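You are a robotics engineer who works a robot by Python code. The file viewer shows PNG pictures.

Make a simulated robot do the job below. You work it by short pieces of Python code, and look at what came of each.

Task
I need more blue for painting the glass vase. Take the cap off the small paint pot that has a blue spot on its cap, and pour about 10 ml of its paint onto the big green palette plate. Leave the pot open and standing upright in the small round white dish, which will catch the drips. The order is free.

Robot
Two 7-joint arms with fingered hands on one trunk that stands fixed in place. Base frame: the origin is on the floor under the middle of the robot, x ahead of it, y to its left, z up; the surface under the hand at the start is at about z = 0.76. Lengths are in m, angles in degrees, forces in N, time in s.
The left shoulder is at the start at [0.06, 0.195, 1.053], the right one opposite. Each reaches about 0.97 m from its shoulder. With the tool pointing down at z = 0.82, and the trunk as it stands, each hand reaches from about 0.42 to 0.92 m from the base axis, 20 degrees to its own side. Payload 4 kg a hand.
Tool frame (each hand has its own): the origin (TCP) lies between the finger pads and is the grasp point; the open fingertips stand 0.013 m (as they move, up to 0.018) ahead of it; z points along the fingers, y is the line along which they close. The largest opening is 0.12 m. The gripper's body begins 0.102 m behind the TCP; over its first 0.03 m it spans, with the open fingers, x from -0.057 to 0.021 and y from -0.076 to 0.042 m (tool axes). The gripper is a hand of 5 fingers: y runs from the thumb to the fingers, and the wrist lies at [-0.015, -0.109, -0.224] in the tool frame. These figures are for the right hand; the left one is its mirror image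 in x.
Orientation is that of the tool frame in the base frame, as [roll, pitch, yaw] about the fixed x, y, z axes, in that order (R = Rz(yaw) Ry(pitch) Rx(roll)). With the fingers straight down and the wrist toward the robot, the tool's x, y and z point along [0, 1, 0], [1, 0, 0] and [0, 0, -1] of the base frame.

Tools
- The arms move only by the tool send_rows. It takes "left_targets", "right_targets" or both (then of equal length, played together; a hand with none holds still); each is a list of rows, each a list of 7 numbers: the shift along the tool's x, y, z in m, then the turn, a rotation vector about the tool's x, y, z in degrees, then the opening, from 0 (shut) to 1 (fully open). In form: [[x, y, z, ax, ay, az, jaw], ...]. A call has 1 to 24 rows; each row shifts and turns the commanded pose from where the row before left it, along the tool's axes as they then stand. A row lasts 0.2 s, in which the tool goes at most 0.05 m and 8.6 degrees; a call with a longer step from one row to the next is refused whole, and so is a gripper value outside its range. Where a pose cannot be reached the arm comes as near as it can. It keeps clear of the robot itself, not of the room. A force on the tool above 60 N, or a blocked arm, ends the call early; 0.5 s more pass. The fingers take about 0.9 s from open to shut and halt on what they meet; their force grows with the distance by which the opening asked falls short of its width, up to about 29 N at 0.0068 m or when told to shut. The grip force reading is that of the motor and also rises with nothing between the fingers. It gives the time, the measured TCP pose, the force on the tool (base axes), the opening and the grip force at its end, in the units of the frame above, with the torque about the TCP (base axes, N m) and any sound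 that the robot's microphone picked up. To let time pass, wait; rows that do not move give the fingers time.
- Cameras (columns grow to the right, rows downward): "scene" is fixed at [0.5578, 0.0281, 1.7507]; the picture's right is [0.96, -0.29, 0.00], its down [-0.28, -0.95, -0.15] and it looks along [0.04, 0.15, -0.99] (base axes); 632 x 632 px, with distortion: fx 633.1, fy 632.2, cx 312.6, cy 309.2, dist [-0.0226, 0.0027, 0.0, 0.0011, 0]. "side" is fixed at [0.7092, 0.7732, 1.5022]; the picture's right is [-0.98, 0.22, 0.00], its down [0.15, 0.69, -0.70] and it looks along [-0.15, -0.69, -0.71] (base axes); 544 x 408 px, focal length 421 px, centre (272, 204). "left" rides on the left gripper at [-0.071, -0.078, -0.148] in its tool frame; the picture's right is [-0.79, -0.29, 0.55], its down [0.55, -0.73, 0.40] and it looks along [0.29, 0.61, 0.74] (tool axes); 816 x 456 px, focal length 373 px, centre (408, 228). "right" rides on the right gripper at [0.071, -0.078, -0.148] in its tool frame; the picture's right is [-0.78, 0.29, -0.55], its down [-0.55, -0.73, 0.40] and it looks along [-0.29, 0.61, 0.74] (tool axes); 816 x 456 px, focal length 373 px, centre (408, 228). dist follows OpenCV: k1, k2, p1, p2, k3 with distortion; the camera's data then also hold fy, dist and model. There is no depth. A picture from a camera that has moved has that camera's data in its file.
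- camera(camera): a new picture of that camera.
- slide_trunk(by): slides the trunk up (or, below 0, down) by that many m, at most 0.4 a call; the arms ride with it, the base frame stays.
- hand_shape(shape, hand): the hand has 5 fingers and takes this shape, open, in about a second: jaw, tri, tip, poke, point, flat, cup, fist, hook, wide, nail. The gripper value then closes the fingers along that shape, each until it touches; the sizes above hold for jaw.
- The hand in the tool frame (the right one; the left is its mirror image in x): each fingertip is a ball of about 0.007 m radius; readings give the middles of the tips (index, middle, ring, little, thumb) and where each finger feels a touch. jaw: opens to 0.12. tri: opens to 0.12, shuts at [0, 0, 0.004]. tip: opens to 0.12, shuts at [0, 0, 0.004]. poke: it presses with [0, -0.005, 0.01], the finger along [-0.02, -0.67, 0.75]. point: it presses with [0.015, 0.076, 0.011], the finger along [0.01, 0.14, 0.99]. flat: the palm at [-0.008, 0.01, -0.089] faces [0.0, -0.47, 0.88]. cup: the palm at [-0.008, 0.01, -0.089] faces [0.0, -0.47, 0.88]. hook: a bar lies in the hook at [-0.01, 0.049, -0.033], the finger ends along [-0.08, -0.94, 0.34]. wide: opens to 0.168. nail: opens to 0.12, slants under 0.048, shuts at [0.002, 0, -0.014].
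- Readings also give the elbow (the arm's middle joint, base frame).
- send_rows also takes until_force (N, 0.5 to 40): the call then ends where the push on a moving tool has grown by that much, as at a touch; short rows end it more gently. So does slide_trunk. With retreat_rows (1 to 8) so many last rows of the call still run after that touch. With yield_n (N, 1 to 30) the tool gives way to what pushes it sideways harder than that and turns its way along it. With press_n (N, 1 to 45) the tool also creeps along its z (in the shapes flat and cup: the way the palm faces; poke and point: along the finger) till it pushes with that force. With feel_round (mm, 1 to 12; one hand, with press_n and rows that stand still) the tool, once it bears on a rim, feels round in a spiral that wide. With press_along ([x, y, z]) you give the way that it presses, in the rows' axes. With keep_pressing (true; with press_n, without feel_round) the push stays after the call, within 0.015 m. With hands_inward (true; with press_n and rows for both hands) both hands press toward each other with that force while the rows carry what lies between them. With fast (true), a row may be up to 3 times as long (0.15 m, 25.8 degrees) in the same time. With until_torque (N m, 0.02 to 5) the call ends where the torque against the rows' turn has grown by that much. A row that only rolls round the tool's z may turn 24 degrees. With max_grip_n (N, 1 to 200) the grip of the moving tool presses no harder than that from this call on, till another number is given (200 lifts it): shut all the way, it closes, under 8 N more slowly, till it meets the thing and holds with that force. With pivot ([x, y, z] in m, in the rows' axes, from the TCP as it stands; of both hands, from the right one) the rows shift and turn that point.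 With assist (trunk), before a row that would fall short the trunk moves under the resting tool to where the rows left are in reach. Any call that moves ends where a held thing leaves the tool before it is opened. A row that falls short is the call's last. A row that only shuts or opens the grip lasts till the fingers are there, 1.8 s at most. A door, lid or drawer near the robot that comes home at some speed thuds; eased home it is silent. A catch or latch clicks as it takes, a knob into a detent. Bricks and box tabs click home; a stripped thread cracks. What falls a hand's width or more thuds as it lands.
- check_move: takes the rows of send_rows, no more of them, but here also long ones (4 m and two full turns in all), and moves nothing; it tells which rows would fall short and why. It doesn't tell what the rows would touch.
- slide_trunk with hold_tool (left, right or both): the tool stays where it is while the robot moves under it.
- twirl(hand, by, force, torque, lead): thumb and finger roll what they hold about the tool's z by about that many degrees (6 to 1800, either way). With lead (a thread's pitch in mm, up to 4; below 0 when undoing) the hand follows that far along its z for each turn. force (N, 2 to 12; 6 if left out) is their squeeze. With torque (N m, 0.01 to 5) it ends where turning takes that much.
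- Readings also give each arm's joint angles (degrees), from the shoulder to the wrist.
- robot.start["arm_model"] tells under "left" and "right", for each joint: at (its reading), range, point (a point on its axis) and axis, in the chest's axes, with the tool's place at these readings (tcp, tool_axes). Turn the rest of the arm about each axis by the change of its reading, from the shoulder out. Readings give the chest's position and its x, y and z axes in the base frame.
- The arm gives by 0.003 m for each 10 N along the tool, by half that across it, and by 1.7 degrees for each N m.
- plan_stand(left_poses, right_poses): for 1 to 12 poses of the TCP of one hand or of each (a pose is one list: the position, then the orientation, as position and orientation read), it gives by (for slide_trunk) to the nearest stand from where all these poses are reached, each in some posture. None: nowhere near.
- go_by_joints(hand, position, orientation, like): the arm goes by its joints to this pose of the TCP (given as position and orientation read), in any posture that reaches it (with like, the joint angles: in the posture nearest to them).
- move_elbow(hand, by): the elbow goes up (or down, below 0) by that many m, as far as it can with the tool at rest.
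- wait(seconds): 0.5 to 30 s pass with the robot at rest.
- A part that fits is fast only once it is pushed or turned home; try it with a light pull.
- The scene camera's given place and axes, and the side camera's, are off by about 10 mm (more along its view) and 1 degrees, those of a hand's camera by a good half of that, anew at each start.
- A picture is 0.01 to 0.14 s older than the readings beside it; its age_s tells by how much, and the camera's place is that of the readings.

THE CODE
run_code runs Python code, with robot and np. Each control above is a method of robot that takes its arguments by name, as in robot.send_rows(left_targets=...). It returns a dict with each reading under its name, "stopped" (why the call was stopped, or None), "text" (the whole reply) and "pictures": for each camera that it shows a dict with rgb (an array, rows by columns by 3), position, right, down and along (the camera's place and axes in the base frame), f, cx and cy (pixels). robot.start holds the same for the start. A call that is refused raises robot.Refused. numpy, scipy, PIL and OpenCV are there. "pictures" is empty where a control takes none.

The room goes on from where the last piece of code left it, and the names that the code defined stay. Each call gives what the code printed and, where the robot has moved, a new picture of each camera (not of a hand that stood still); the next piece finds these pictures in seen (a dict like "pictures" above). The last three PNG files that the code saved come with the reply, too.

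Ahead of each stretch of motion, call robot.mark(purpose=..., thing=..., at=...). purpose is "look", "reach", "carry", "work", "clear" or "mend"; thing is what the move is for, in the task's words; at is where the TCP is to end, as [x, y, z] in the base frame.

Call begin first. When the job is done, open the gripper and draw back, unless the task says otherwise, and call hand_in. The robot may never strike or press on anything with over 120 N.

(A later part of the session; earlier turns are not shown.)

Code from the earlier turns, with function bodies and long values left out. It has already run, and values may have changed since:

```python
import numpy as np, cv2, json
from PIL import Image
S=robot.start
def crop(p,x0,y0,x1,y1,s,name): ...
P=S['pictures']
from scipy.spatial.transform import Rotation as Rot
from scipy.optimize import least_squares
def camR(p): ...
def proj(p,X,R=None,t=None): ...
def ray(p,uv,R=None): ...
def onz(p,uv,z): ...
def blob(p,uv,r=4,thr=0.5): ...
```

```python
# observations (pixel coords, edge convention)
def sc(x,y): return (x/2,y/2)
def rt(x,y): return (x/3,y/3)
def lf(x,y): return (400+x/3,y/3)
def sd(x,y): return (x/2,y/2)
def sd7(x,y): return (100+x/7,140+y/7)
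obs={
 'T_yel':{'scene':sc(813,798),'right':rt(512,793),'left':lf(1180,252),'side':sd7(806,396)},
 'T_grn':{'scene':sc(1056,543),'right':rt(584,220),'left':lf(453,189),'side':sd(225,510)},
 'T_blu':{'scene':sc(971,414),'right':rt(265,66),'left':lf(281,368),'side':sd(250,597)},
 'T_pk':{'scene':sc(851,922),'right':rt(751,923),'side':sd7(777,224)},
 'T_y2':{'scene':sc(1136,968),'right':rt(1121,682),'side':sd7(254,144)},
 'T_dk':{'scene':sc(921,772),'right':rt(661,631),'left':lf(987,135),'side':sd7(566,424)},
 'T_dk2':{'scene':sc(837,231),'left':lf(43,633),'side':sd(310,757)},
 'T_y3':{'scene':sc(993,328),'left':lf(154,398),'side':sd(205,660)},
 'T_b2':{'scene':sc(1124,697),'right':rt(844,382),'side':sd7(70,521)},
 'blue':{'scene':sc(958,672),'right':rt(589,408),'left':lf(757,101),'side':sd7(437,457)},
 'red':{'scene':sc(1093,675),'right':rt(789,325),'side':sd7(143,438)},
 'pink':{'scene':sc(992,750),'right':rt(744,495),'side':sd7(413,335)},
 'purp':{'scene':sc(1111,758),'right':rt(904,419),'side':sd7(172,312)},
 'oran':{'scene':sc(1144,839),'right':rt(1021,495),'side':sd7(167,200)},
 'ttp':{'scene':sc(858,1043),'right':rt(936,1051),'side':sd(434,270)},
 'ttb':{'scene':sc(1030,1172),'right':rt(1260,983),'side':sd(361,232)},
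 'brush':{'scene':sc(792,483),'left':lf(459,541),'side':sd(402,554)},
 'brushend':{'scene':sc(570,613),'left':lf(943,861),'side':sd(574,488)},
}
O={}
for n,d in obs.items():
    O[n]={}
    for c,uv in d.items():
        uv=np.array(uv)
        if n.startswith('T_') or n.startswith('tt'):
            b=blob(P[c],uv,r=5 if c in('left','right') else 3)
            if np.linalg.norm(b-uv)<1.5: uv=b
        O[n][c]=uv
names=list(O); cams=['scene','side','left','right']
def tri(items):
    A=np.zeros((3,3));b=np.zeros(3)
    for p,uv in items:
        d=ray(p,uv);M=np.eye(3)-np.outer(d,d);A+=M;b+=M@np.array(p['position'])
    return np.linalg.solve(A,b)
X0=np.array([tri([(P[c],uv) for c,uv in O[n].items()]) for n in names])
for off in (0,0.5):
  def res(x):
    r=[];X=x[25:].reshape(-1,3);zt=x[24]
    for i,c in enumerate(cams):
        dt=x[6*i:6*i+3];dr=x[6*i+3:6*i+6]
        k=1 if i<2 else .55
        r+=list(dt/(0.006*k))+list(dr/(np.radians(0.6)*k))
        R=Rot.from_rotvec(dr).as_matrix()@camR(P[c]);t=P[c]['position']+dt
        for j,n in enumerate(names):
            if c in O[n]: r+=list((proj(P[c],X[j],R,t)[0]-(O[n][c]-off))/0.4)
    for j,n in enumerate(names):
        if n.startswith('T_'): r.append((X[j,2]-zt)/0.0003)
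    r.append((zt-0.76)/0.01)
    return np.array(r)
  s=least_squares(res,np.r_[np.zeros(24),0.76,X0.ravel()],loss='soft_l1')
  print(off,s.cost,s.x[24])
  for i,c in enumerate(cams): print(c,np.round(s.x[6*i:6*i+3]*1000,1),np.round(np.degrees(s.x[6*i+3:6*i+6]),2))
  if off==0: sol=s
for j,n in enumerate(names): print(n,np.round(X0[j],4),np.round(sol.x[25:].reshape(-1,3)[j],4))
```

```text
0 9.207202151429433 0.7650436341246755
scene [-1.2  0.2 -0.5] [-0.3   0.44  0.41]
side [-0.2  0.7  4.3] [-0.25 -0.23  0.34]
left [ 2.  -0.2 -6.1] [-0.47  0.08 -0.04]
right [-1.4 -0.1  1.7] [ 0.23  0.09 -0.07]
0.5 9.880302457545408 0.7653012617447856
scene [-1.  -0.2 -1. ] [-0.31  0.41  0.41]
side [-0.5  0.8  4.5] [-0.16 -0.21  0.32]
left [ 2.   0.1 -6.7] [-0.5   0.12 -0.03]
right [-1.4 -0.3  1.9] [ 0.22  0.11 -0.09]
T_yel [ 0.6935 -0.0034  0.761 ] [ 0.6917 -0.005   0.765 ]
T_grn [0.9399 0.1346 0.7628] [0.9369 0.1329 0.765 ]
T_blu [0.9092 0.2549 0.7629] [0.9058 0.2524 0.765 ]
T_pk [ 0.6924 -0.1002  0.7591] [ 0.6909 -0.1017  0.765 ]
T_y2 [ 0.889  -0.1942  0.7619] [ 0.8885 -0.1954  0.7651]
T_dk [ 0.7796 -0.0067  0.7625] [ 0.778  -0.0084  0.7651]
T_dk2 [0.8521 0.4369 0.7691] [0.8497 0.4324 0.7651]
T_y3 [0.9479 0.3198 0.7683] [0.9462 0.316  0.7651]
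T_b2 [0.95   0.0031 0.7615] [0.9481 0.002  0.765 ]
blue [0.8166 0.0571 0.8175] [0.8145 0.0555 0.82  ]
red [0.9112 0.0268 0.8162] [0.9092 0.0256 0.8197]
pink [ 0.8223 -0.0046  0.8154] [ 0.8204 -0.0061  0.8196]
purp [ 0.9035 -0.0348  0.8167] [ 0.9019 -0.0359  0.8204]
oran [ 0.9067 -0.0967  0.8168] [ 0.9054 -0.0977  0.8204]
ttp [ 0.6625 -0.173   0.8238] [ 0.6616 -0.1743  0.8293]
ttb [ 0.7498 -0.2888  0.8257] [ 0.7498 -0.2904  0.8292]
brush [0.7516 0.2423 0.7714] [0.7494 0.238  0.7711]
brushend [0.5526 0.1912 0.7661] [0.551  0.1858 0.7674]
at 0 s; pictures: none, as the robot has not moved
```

```python
CORR={c:(sol.x[6*i:6*i+3].copy(),sol.x[6*i+3:6*i+6].copy()) for i,c in enumerate(cams)}
# hand cams: express correction in the camera's own frame
HC={}
for c in ('left','right'):
    R=camR(P[c]); HC[c]=(R.T@CORR[c][0],R.T@CORR[c][1])
def fix(p,c):
    q=dict(p); R=camR(p)
    if c in HC: dt,dr=R@HC[c][0],R@HC[c][1]
    else: dt,dr=CORR[c]
    R=Rot.from_rotvec(dr).as_matrix()@R
    q['position']=np.array(p['position'])+dt; q['right'],q['down'],q['along']=R.T
    return q
Q={c:fix(P[c],c) for c in cams}
ZT=0.765
def circ(c,r,n=90):
    a=np.linspace(0,2*np.pi,n); return np.stack([c[0]+r*np.cos(a),c[1]+r*np.sin(a),np.full(n,c[2])],1)
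from PIL import ImageDraw
def over(p,box,s,curves,name=None,cols=('red','lime','yellow','cyan','magenta','orange')):
    x0,y0,x1,y1=box
    im=Image.fromarray(np.asarray(p['rgb']).astype(np.uint8)).crop(box).resize(((x1-x0)*s,(y1-y0)*s),Image.BICUBIC)
    d=ImageDraw.Draw(im)
    for i,cv in enumerate(curves):
        uv=(proj(p,cv)-[x0,y0])*s
        for u,v in uv: d.ellipse([u-1,v-1,u+1,v+1],fill=cols[i%len(cols)])
    if name: im.save(name)
    return im
def hcat(ims,name):
    W=sum(i.width for i in ims);H=max(i.height for i in ims);o=Image.new('RGB',(W,H));x=0
    for i in ims:o.paste(i,(x,0));x+=i.width
    o.save(name)
c=np.array([0.8145,0.0555])
cv=[circ([*c,0.820],0.0205),circ([*c,0.812],0.0215),circ([*c,ZT],0.0175)]
hcat([over(Q['right'],(165,112,225,182),11,cv),over(Q['left'],(622,12,682,84),11,cv),over(Q['side'],(148,192,180,232),16,cv)],'a.png')
# dish
dc=tri([(Q['scene'],sc(751,873)),(Q['right'],rt(487,992)),(Q['side'],sd7(963,240))]);print('dish',dc)
print(np.linalg.norm(onz(Q['scene'],sc(694,873),dc[2])-onz(Q['scene'],sc(808,873),dc[2])))
cv=[circ(dc,0.0425),circ([dc[0],dc[1],ZT+0.004],0.025)]
hcat([over(Q['right'],(100,275,225,390),6,cv),over(Q['scene'],(340,400,412,472),8,cv),over(Q['side'],(215,157,260,197),12,cv)],'b.png')
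print('lamp',tri([(Q['side'],sd(165,135)),(Q['right'],(478,15))]))
print('pump head',tri([(Q['side'],sd(98,428)),(Q['scene'],sc(1231,438))]),'spout',tri([(Q['side'],sd(184,421)),(Q['scene'],sc(1116,475))]))
print('vase',tri([(Q['side'],sd(537,735)),(Q['scene'],sc(583,125))]))
print('vase2',tri([(Q['side'],sd(735,812)),(Q['scene'],sc(379,47))]))
print('plate centre', onz(Q['scene'],sc(594,352),0.785), onz(Q['side'],sd(547,657),0.772))
print('blue patch',tri([(Q['scene'],(200+240/5,80+398/5)),(Q['left'],lf(260,1168)),(Q['side'],sd(630,685))]))
print('blue patch2',tri([(Q['scene'],(200+352/5,80+441/5)),(Q['left'],lf(279,1058)),(Q['side'],sd(589,671))]))
print('loose cap',onz(Q['scene'],sc(474,562),0.77))
for uv in [(1056,0),(1264,560)]: print('wall',onz(Q['scene'],sc(*uv),ZT))
for uv in [(250,260),(470,1130)]: print('edge',onz(Q['scene'],sc(*uv),ZT))
```

```text
dish [ 0.62566223 -0.04263294  0.79471488]
0.08442995950900647
lamp [ 0.92388485 -0.11369052  1.08478665]
pump head [1.00765713 0.15035591 0.9325801 ] spout [0.93095676 0.14916268 0.92331196]
vase [0.65967213 0.51023448 0.8934688 ]
vase2 [0.5369956  0.59901276 0.91163915]
plate centre [0.62704431 0.3809228  0.785     ] [0.62587772 0.38602428 0.772     ]
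blue patch [0.55845434 0.43289389 0.77782806]
blue patch2 [0.59073712 0.40955947 0.77456371]
loose cap [0.48959646 0.24642454 0.77      ]
wall [1.09300287 0.58067442 0.765     ]
wall [1.09111648 0.07391112 0.765     ]
edge [0.37743081 0.54534978 0.765     ]
edge [ 0.3728184  -0.16792724  0.765     ]
at 0 s; pictures: a.png, b.png
```

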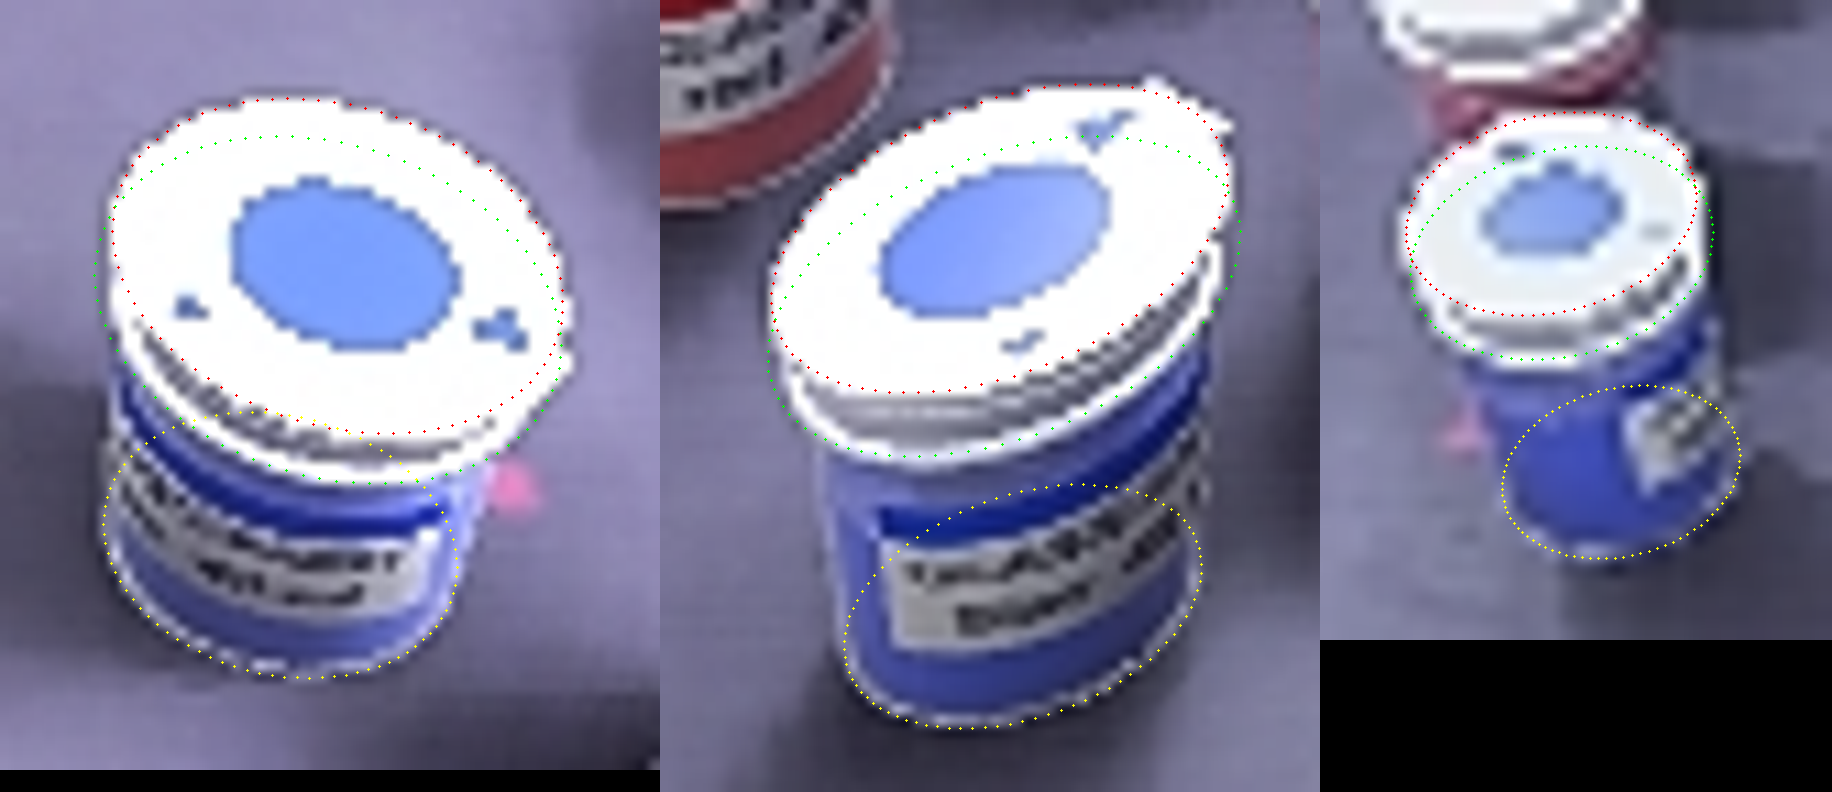

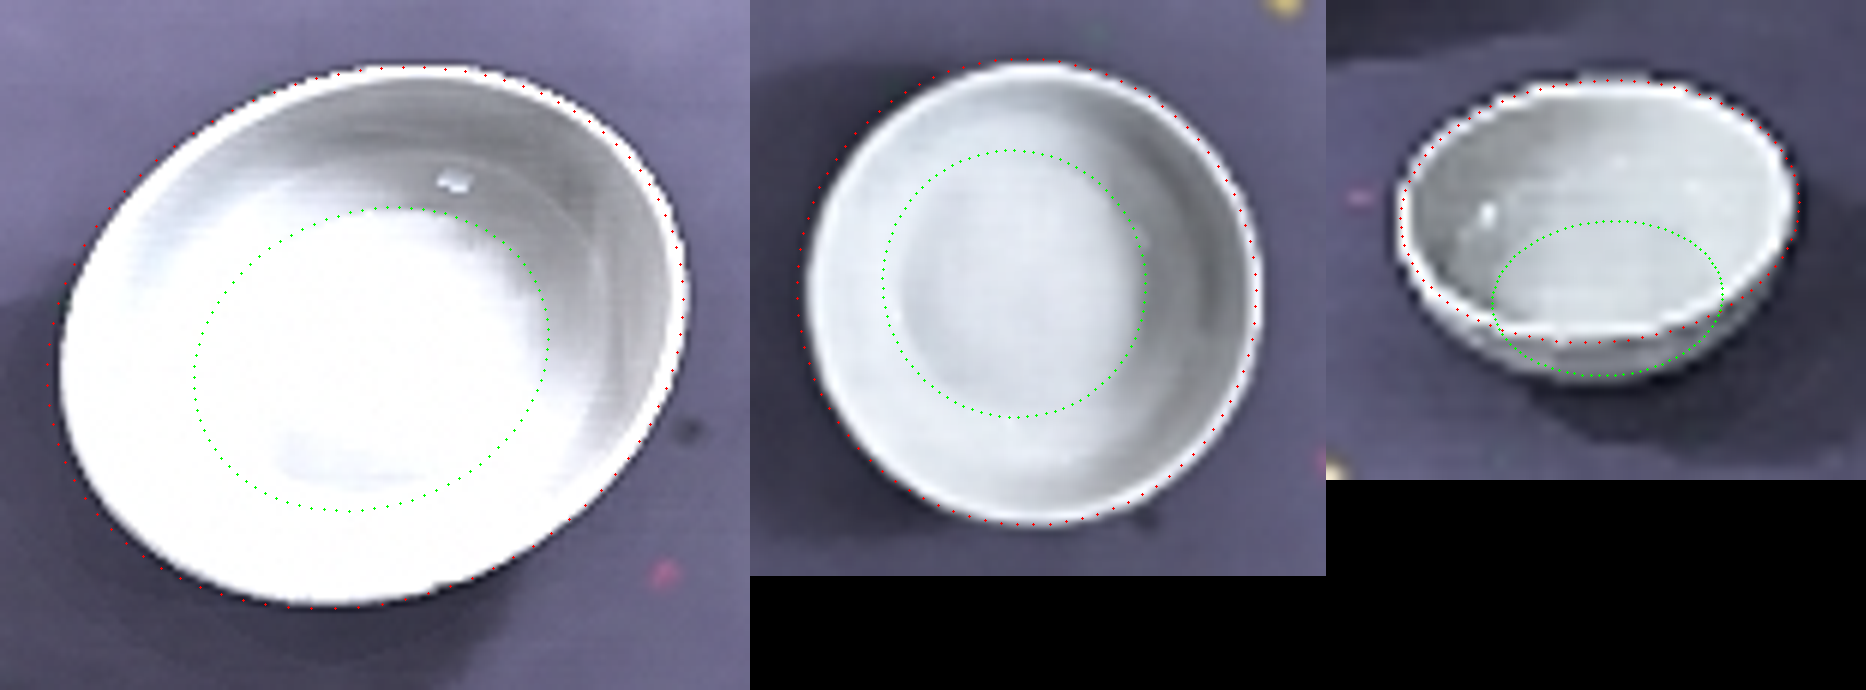

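```python
def pose(r,h):
    return np.array(r[h+'_position'],float),Rot.from_euler('xyz',r[h+'_orientation'],degrees=True).as_matrix()
pL,RL=pose(S,'left');pR,RR=pose(S,'right')
tips=lambda r,h:(np.array(r[h+'_fingertips'])@pose(r,h)[1].T+pose(r,h)[0])
hcat([over(Q['scene'],(130,10,310,170),5,[tips(S,'left')]),over(Q['side'],(265,80,425,235),5,[tips(S,'left')])],'a.png')
hcat([over(Q['side'],(170,0,275,70),8,[tips(S,'right')]),over(Q['side'],(392,385,432,408),14,[]),over(Q['scene'],(195,0,245,25),12,[])],'b.png')
over(Q['left'],(0,80,480,456),3,[tips(S,'left')],'c.png')
```

```text
at 0 s; pictures: a.png, b.png, c.png
```

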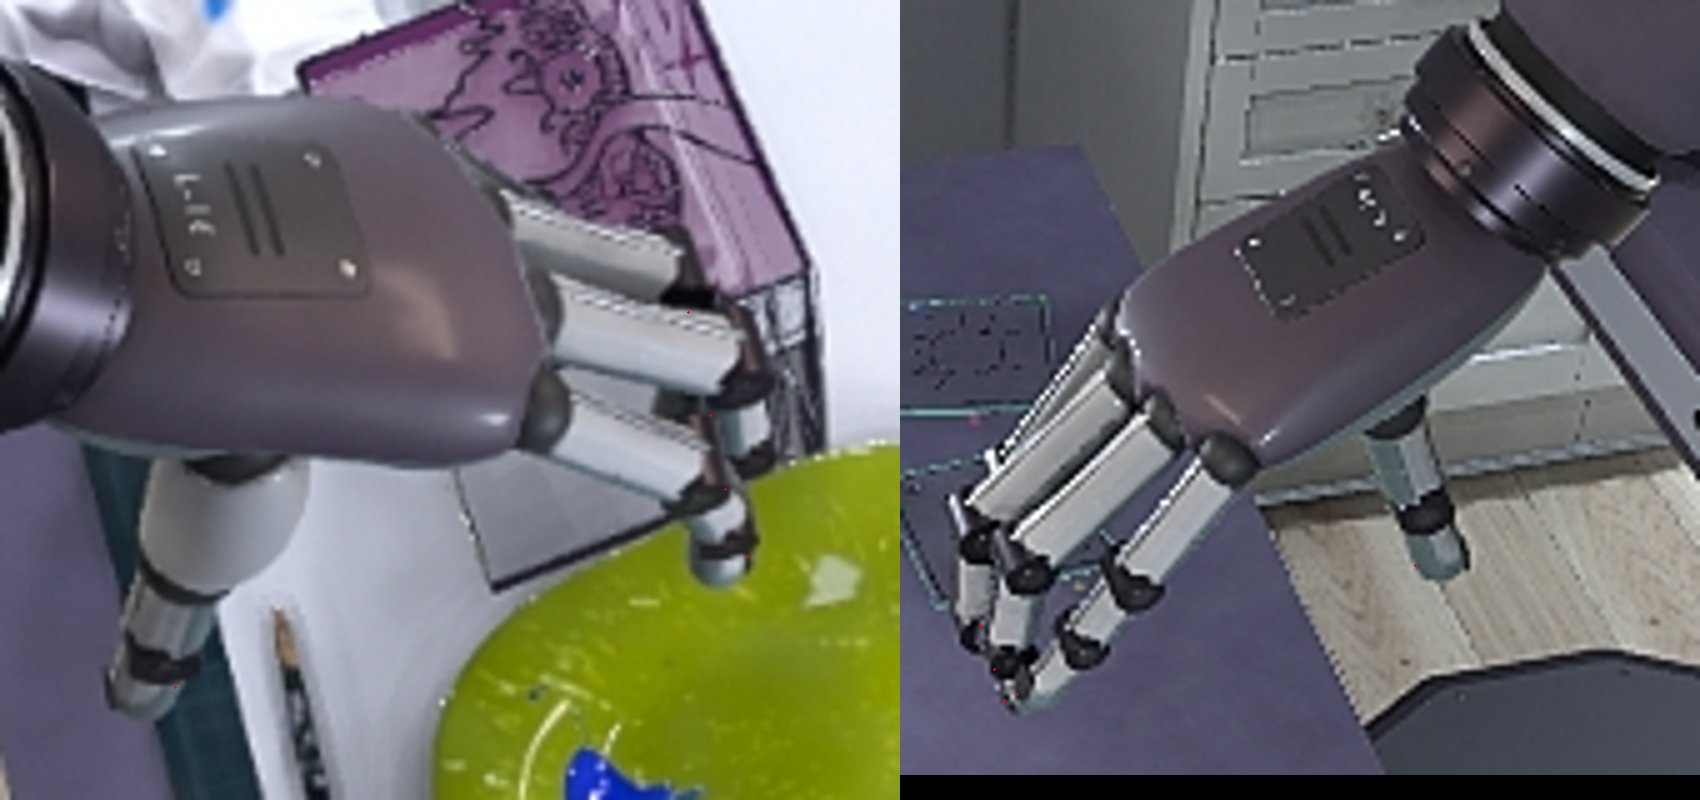

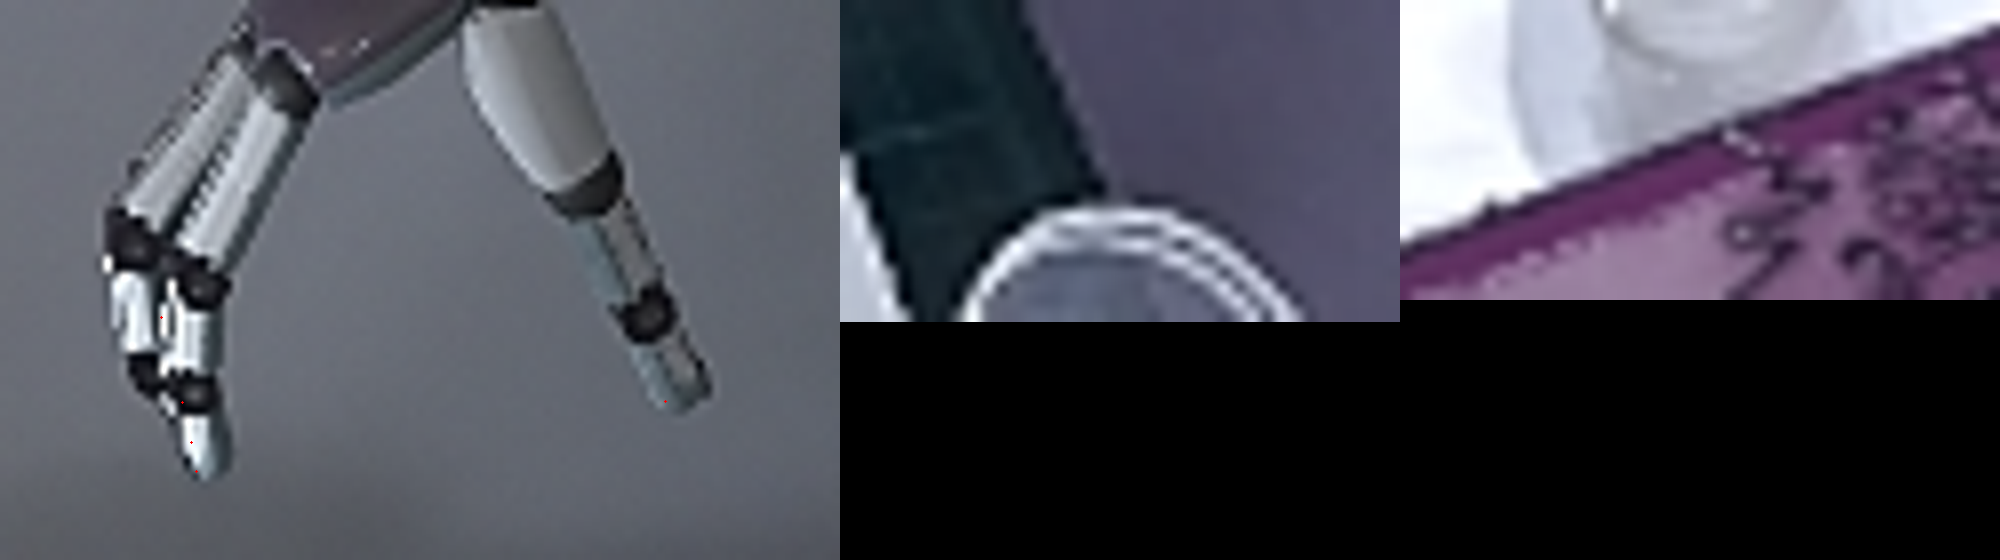

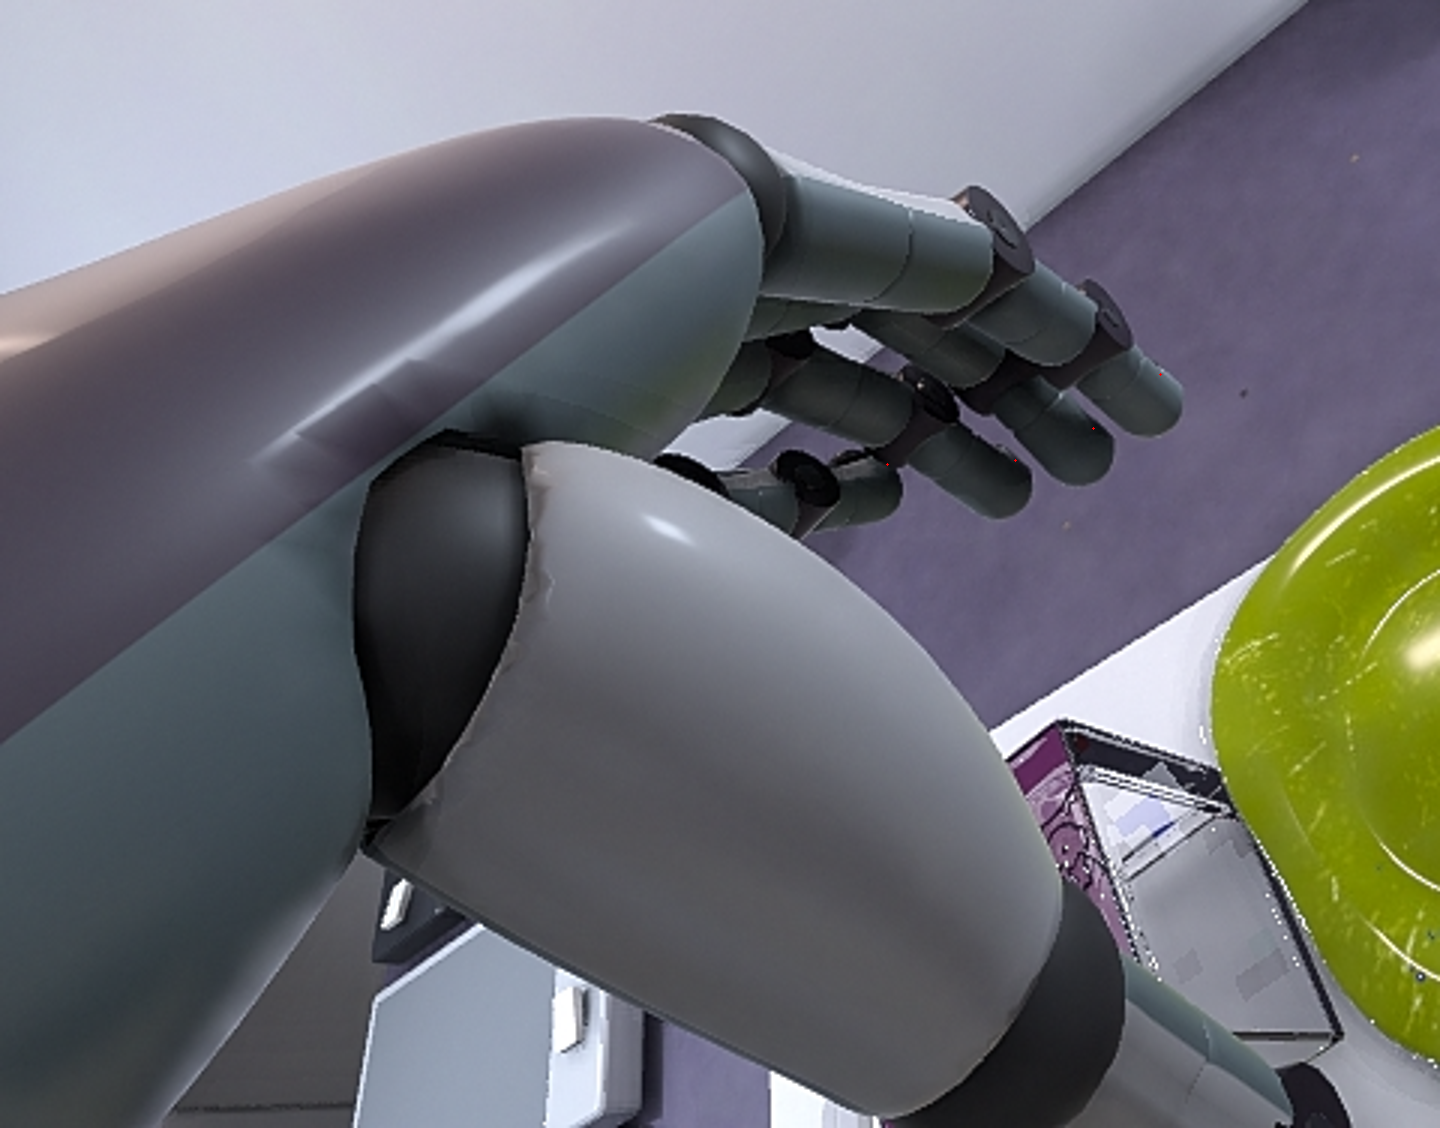

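```python
over(Q['right'],(380,120,580,290),7,[tips(S,'right')],'a.png')
over(P['left'],(260,130,420,270),8,[tips(S,'left')],'b.png')
over(Q['scene'],(340,490,540,632),6,[tips(S,'right')],'c.png')
```

```text
at 0 s; pictures: a.png, b.png, c.png
```

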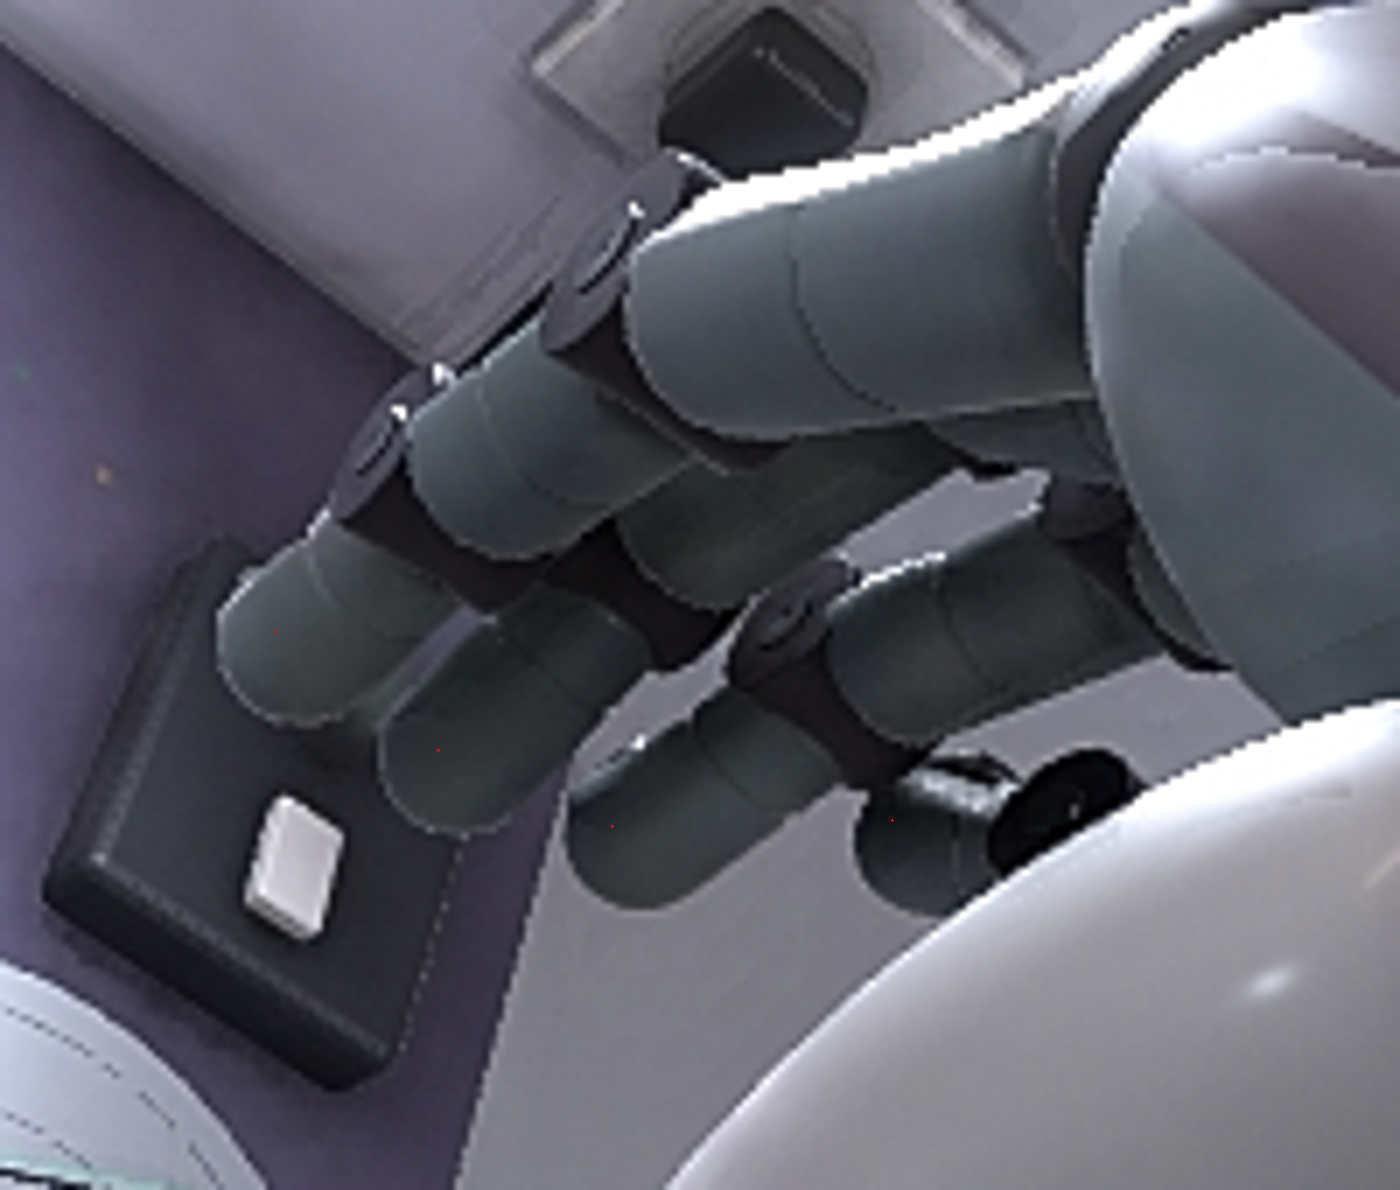

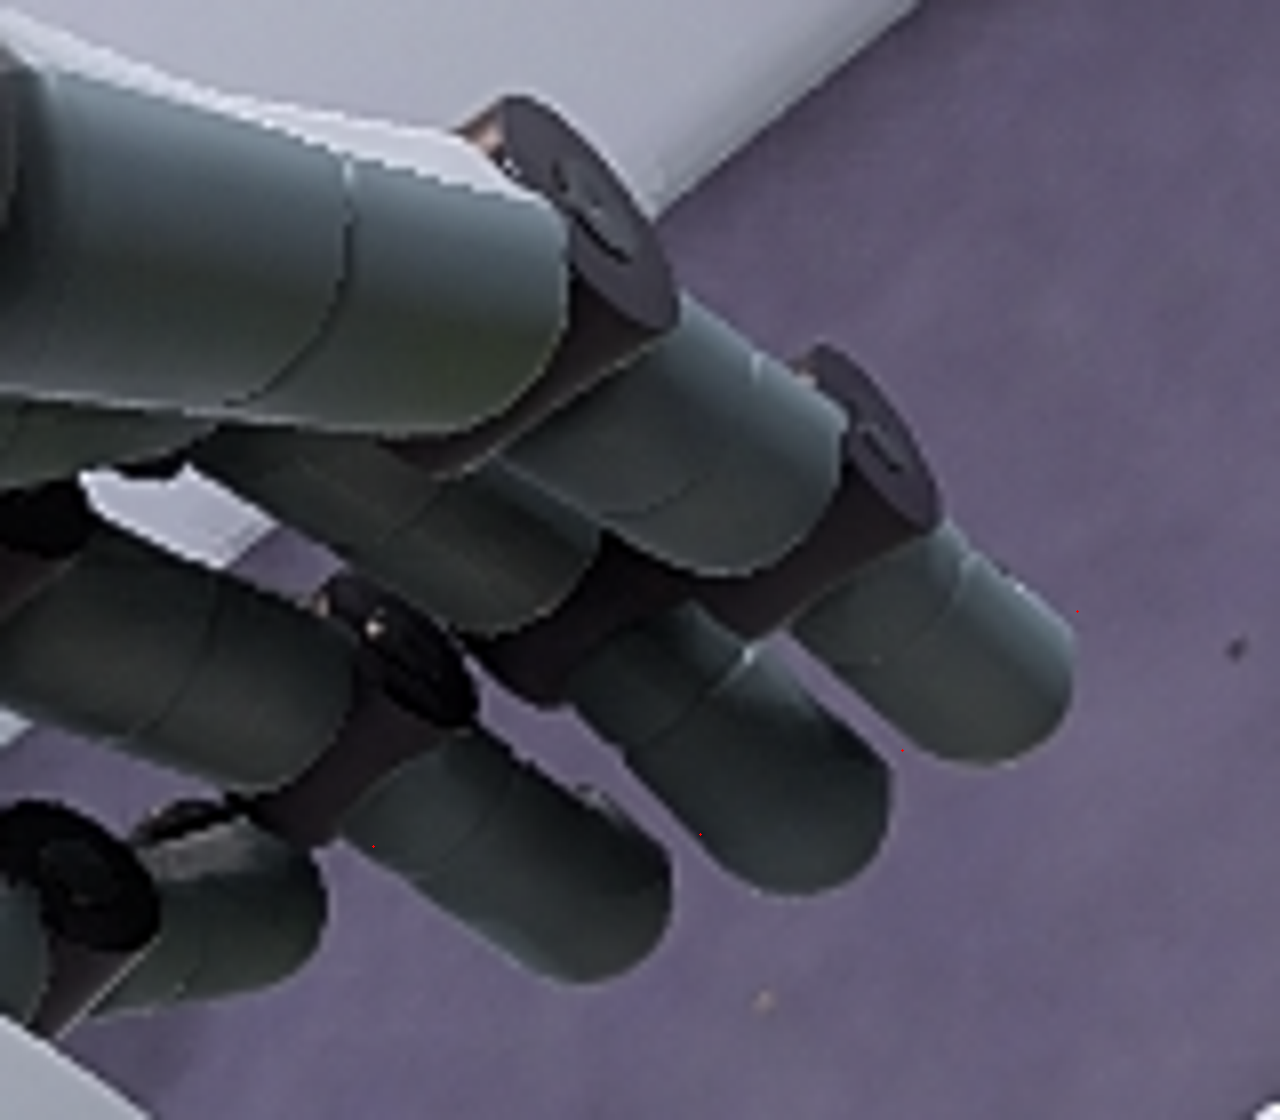

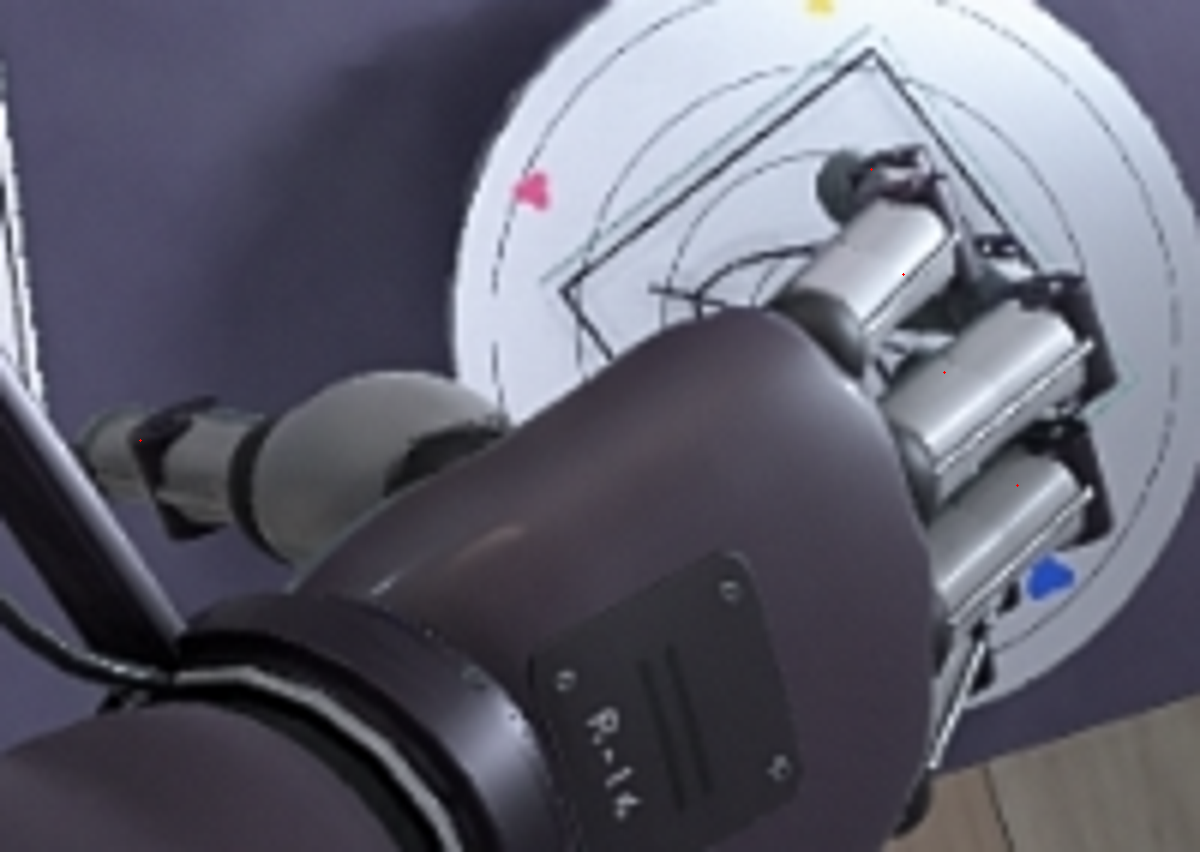

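```python
def px(x,y,s,x0,y0): return np.array([x0+x/s,y0+y/s])
tL,tR=tips(S,'left'),tips(S,'right')
known=[('right',tR[i],px(*uv,7,380,120),1.0) for i,uv in enumerate([(296,646),(461,755),(643,836),(928,840)])]
known+=[('left',tL[i],px(*uv,8,260,130),1.0) for i,uv in enumerate([(985,677),(800,805),(587,897),(243,905)])]
known+=[('scene',tR[0],px(857,190,6,340,490),1.0),('scene',tR[4],px(122,455,6,340,490),1.0),('scene',tL[0],px(720,556,5,130,10),1.),('scene',tL[4],px(137,690,5,130,10),1.),
 ('side',tL[4],px(541,553,5,265,80),.8),('side',tR[0],px(207,455,8,170,0),.7),('side',tR[4],px(681,385,8,170,0),.7)]
def res(x):
    r=[];X=x[25:].reshape(-1,3);zt=x[24]
    for i,c in enumerate(cams):
        dt=x[6*i:6*i+3];dr=x[6*i+3:6*i+6]
        k=1 if i<2 else .55
        r+=list(dt/(0.007*k))+list(dr/(np.radians(0.6)*k))
        R=Rot.from_rotvec(dr).as_matrix()@camR(P[c]);t=P[c]['position']+dt
        for j,n in enumerate(names):
            if c in O[n]: r+=list((proj(P[c],X[j],R,t)[0]-O[n][c])/0.4)
        for cc,Xk,uv,sg in known:
            if cc==c: r+=list((proj(P[c],Xk,R,t)[0]-uv)/sg)
    for j,n in enumerate(names):
        if n.startswith('T_'): r.append((X[j,2]-zt)/0.0003)
    return np.array(r)
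sol=least_squares(res,sol.x,loss='soft_l1');print(sol.cost,sol.x[24])
for i,c in enumerate(cams): print(c,np.round(sol.x[6*i:6*i+3]*1000,1),np.round(np.degrees(sol.x[6*i+3:6*i+6]),2))
XW={n:sol.x[25:].reshape(-1,3)[j] for j,n in enumerate(names)}
for n in names: print(n,np.round(XW[n],4))
CORR={c:(sol.x[6*i:6*i+3].copy(),sol.x[6*i+3:6*i+6].copy()) for i,c in enumerate(cams)}
for c in ('left','right'):
    R=camR(P[c]); HC[c]=(R.T@CORR[c][0],R.T@CORR[c][1])
Q={c:fix(P[c],c) for c in cams}; ZT=sol.x[24]
for cc,Xk,uv,sg in known: print(cc,np.round(proj(Q[cc],Xk)[0]-uv,1))
# right hand joints in the tool frame, from the side view + hand cam
def onplane_tool(p,uv,pp,Rr,x):
    d=Rr.T@ray(p,uv);o=Rr.T@(p['position']-pp);return o+d*(x-o[0])/d[0]
for n,uv,x in [('idxMCP',(285,85),0.012),('idxPIP',(198,285),0.009),('idxDIP',(195,392),0.007),('thMCP',(585,190),0.002),('thIP',(646,314),0.001),('thCMC',(505,0),0.004),('midPIP',(135,243),-.01)]:
    print(n,np.round(onplane_tool(Q['side'],px(*uv,8,170,0),pR,RR,x),4))
for n,a,b in [('idxMCP',(540,410),None),('idxPIP',(700,475),None)]:
    pass
print('idxMCP L',RL.T@(tri([(Q['scene'],px(535,408,5,130,10)),(Q['left'],px(700,200,3,0,80))])-pL))
print('idxPIP L',RL.T@(tri([(Q['scene'],px(700,470,5,130,10)),(Q['left'],px(470,270,8,260,130))])-pL))
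print('thMCP L',RL.T@(tri([(Q['scene'],px(178,578,5,130,10)),(Q['side'],px(495,410,5,265,80))])-pL))
print('litMCP L',RL.T@(tri([(Q['scene'],px(455,165,5,130,10)),(Q['side'],px(328,458,5,265,80))])-pL))
print('ringMCP L',RL.T@(tri([(Q['scene'],px(490,205,5,130,10)),(Q['side'],px(258,422,5,265,80))])-pL))
print('midMCP L',RL.T@(tri([(Q['scene'],px(530,305,5,130,10)),(Q['side'],px(222,372,5,265,80))])-pL))
```

```text
17.940853409051527 0.7625066576853464
scene [ 3.6  1.9 -6.3] [-0.38  0.43  0.13]
side [ 6.9 -2.6 -1.1] [-0.25 -0.28  0.1 ]
left [ 8.6 -2.3 -9.8] [-0.31  0.1  -0.2 ]
right [ 2.3  0.8 -3.1] [ 0.2  -0.03 -0.32]
T_yel [ 0.6962 -0.0051  0.7625]
T_grn [0.9412 0.1312 0.7625]
T_blu [0.9106 0.2503 0.7625]
T_pk [ 0.695  -0.1016  0.7625]
T_y2 [ 0.8916 -0.1959  0.7625]
T_dk [ 0.7822 -0.0089  0.7625]
T_dk2 [0.8556 0.4299 0.7625]
T_y3 [0.9513 0.3135 0.7625]
T_b2 [9.519e-01 7.000e-04 7.625e-01]
blue [0.8187 0.0545 0.8173]
red [0.9131 0.0244 0.817 ]
pink [ 0.8244 -0.0068  0.8168]
purp [ 0.9055 -0.0369  0.8177]
oran [ 0.9088 -0.0985  0.8177]
ttp [ 0.6654 -0.1738  0.8262]
ttb [ 0.7529 -0.2901  0.8261]
brush [0.7548 0.2365 0.7685]
brushend [0.5568 0.1851 0.765 ]
right [-0.1 -0.4]
right [0.1 1.2]
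right [-0.4  0.6]
right [ 0.1 -0.9]
left [ 0. -2.]
left [0.3 0.3]
left [ 0.4 -0.3]
left [-0.6  0.6]
scene [-0.  -1.1]
scene [-0.1  1.1]
scene [-0.2 -0.3]
scene [ 1.2 -0.2]
side [-0.3  0.2]
side [0.2 0.2]
side [-0.2  0.1]
idxMCP [ 0.012   0.0343 -0.0947]
idxPIP [ 0.009   0.0632 -0.0444]
idxDIP [ 0.007   0.0679 -0.0144]
thMCP [ 0.002  -0.0432 -0.0567]
thIP [ 0.001  -0.0586 -0.0206]
thCMC [ 0.004  -0.0249 -0.1079]
midPIP [-0.01    0.0777 -0.0492]
idxMCP L [-0.01092902  0.0344073  -0.09287688]
idxPIP L [-0.00961595  0.06522894 -0.04780005]
thMCP L [-0.00580337 -0.04587413 -0.05337007]
litMCP L [ 0.04509282  0.02874038 -0.09234964]
ringMCP L [ 0.03138882  0.03772476 -0.09492128]
midMCP L [ 0.00891367  0.04012043 -0.09378523]
at 0 s; pictures: none, as the robot has not moved
```

```python
robot.mark(purpose='reach',thing='cap of the blue paint pot',at=[0.819,0.0545,0.816])
r=robot.hand_shape(shape='tip',hand='right');print(r['text'])
```

```text
time: 0.9
left_position: [0.5377, 0.3544, 1.0679]
left_orientation: [-179.9, 0.2, 90.0]
left_contact_force: [-0.1, 0.4, 0.0]
left_wrist_torque: [0.0, -0.03, 0.0]
left_finger_gap: 0.1198
left_gripper_force: 0.0
left_shape: jaw
left_fingertips: [[-0.0063, 0.0674, 0.0041], [0.0115, 0.0672, 0.0049], [0.0278, 0.0683, 0.0003], [0.0433, 0.0688, -0.0185], [-0.0007, -0.0665, 0.0022]]
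left_joint angles: [6.7, -3.1, 2.8, 114.7, -26.0, 31.6, 7.1]
left_elbow: [0.0809, 0.3166, 1.3839]
right_position: [0.6245, -0.1409, 1.0746]
right_orientation: [-179.9, 0.2, 90.0]
right_contact_force: [-0.4, 0.4, -0.2]
right_wrist_torque: [0.02, 0.01, 0.02]
right_finger_gap: 0.1198
right_gripper_force: 0.1
right_shape: tip
right_fingertips: [[0.0004, 0.0667, 0.0053], [-0.0085, -0.0066, -0.0527], [-0.0244, -0.0109, -0.0606], [-0.0387, -0.0122, -0.0671], [-0.0002, -0.0672, 0.0012]]
right_joint angles: [-32.7, 15.0, -14.5, 107.0, -44.5, 35.1, 44.9]
right_elbow: [0.1691, -0.2524, 1.3851]
trunk travel left (down, up): [-0.475, 0.115]
chest position: [0.0013, 0.0006, 1.0532]
chest axes: [[1.0, 0.0, -0.0015], [0.0, 1.0, -0.0005], [0.0015, 0.0005, 1.0]]
at 1 s; pictures: scene, side
```

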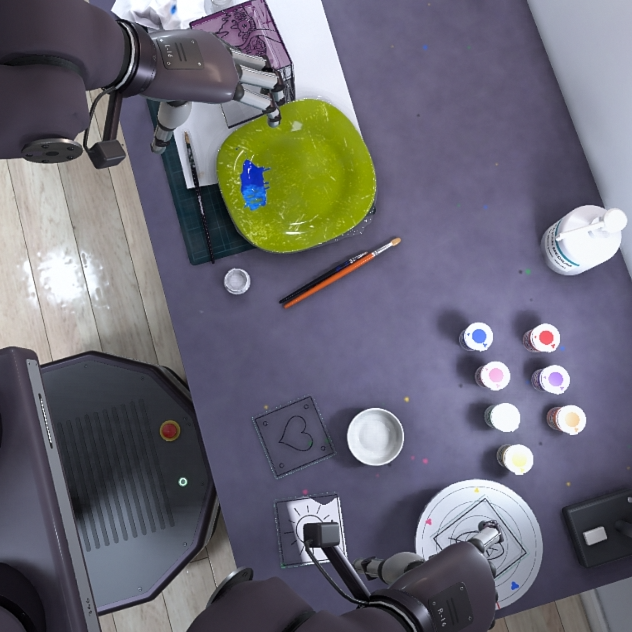

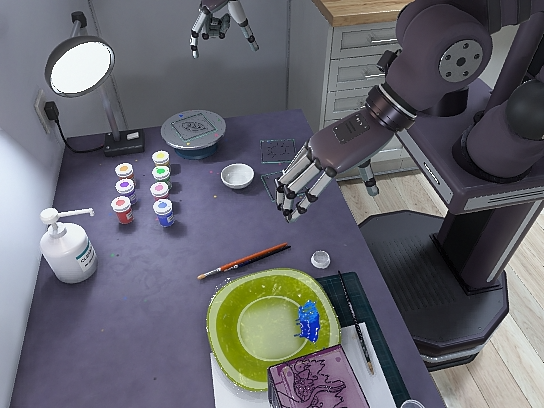

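```python
def cam(c):
    return fix(robot.camera(camera=c)['pictures'][c],c)
cs=cam('side');cr=cam('right')
over(cs,(170,0,275,70),10,[tips(r,'right')],'a.png')
over(cr,(330,100,816,456),3,[tips(r,'right')],'b.png')
pR,RR=pose(r,'right')
```

```text
at 1 s; pictures: a.png, b.png
```

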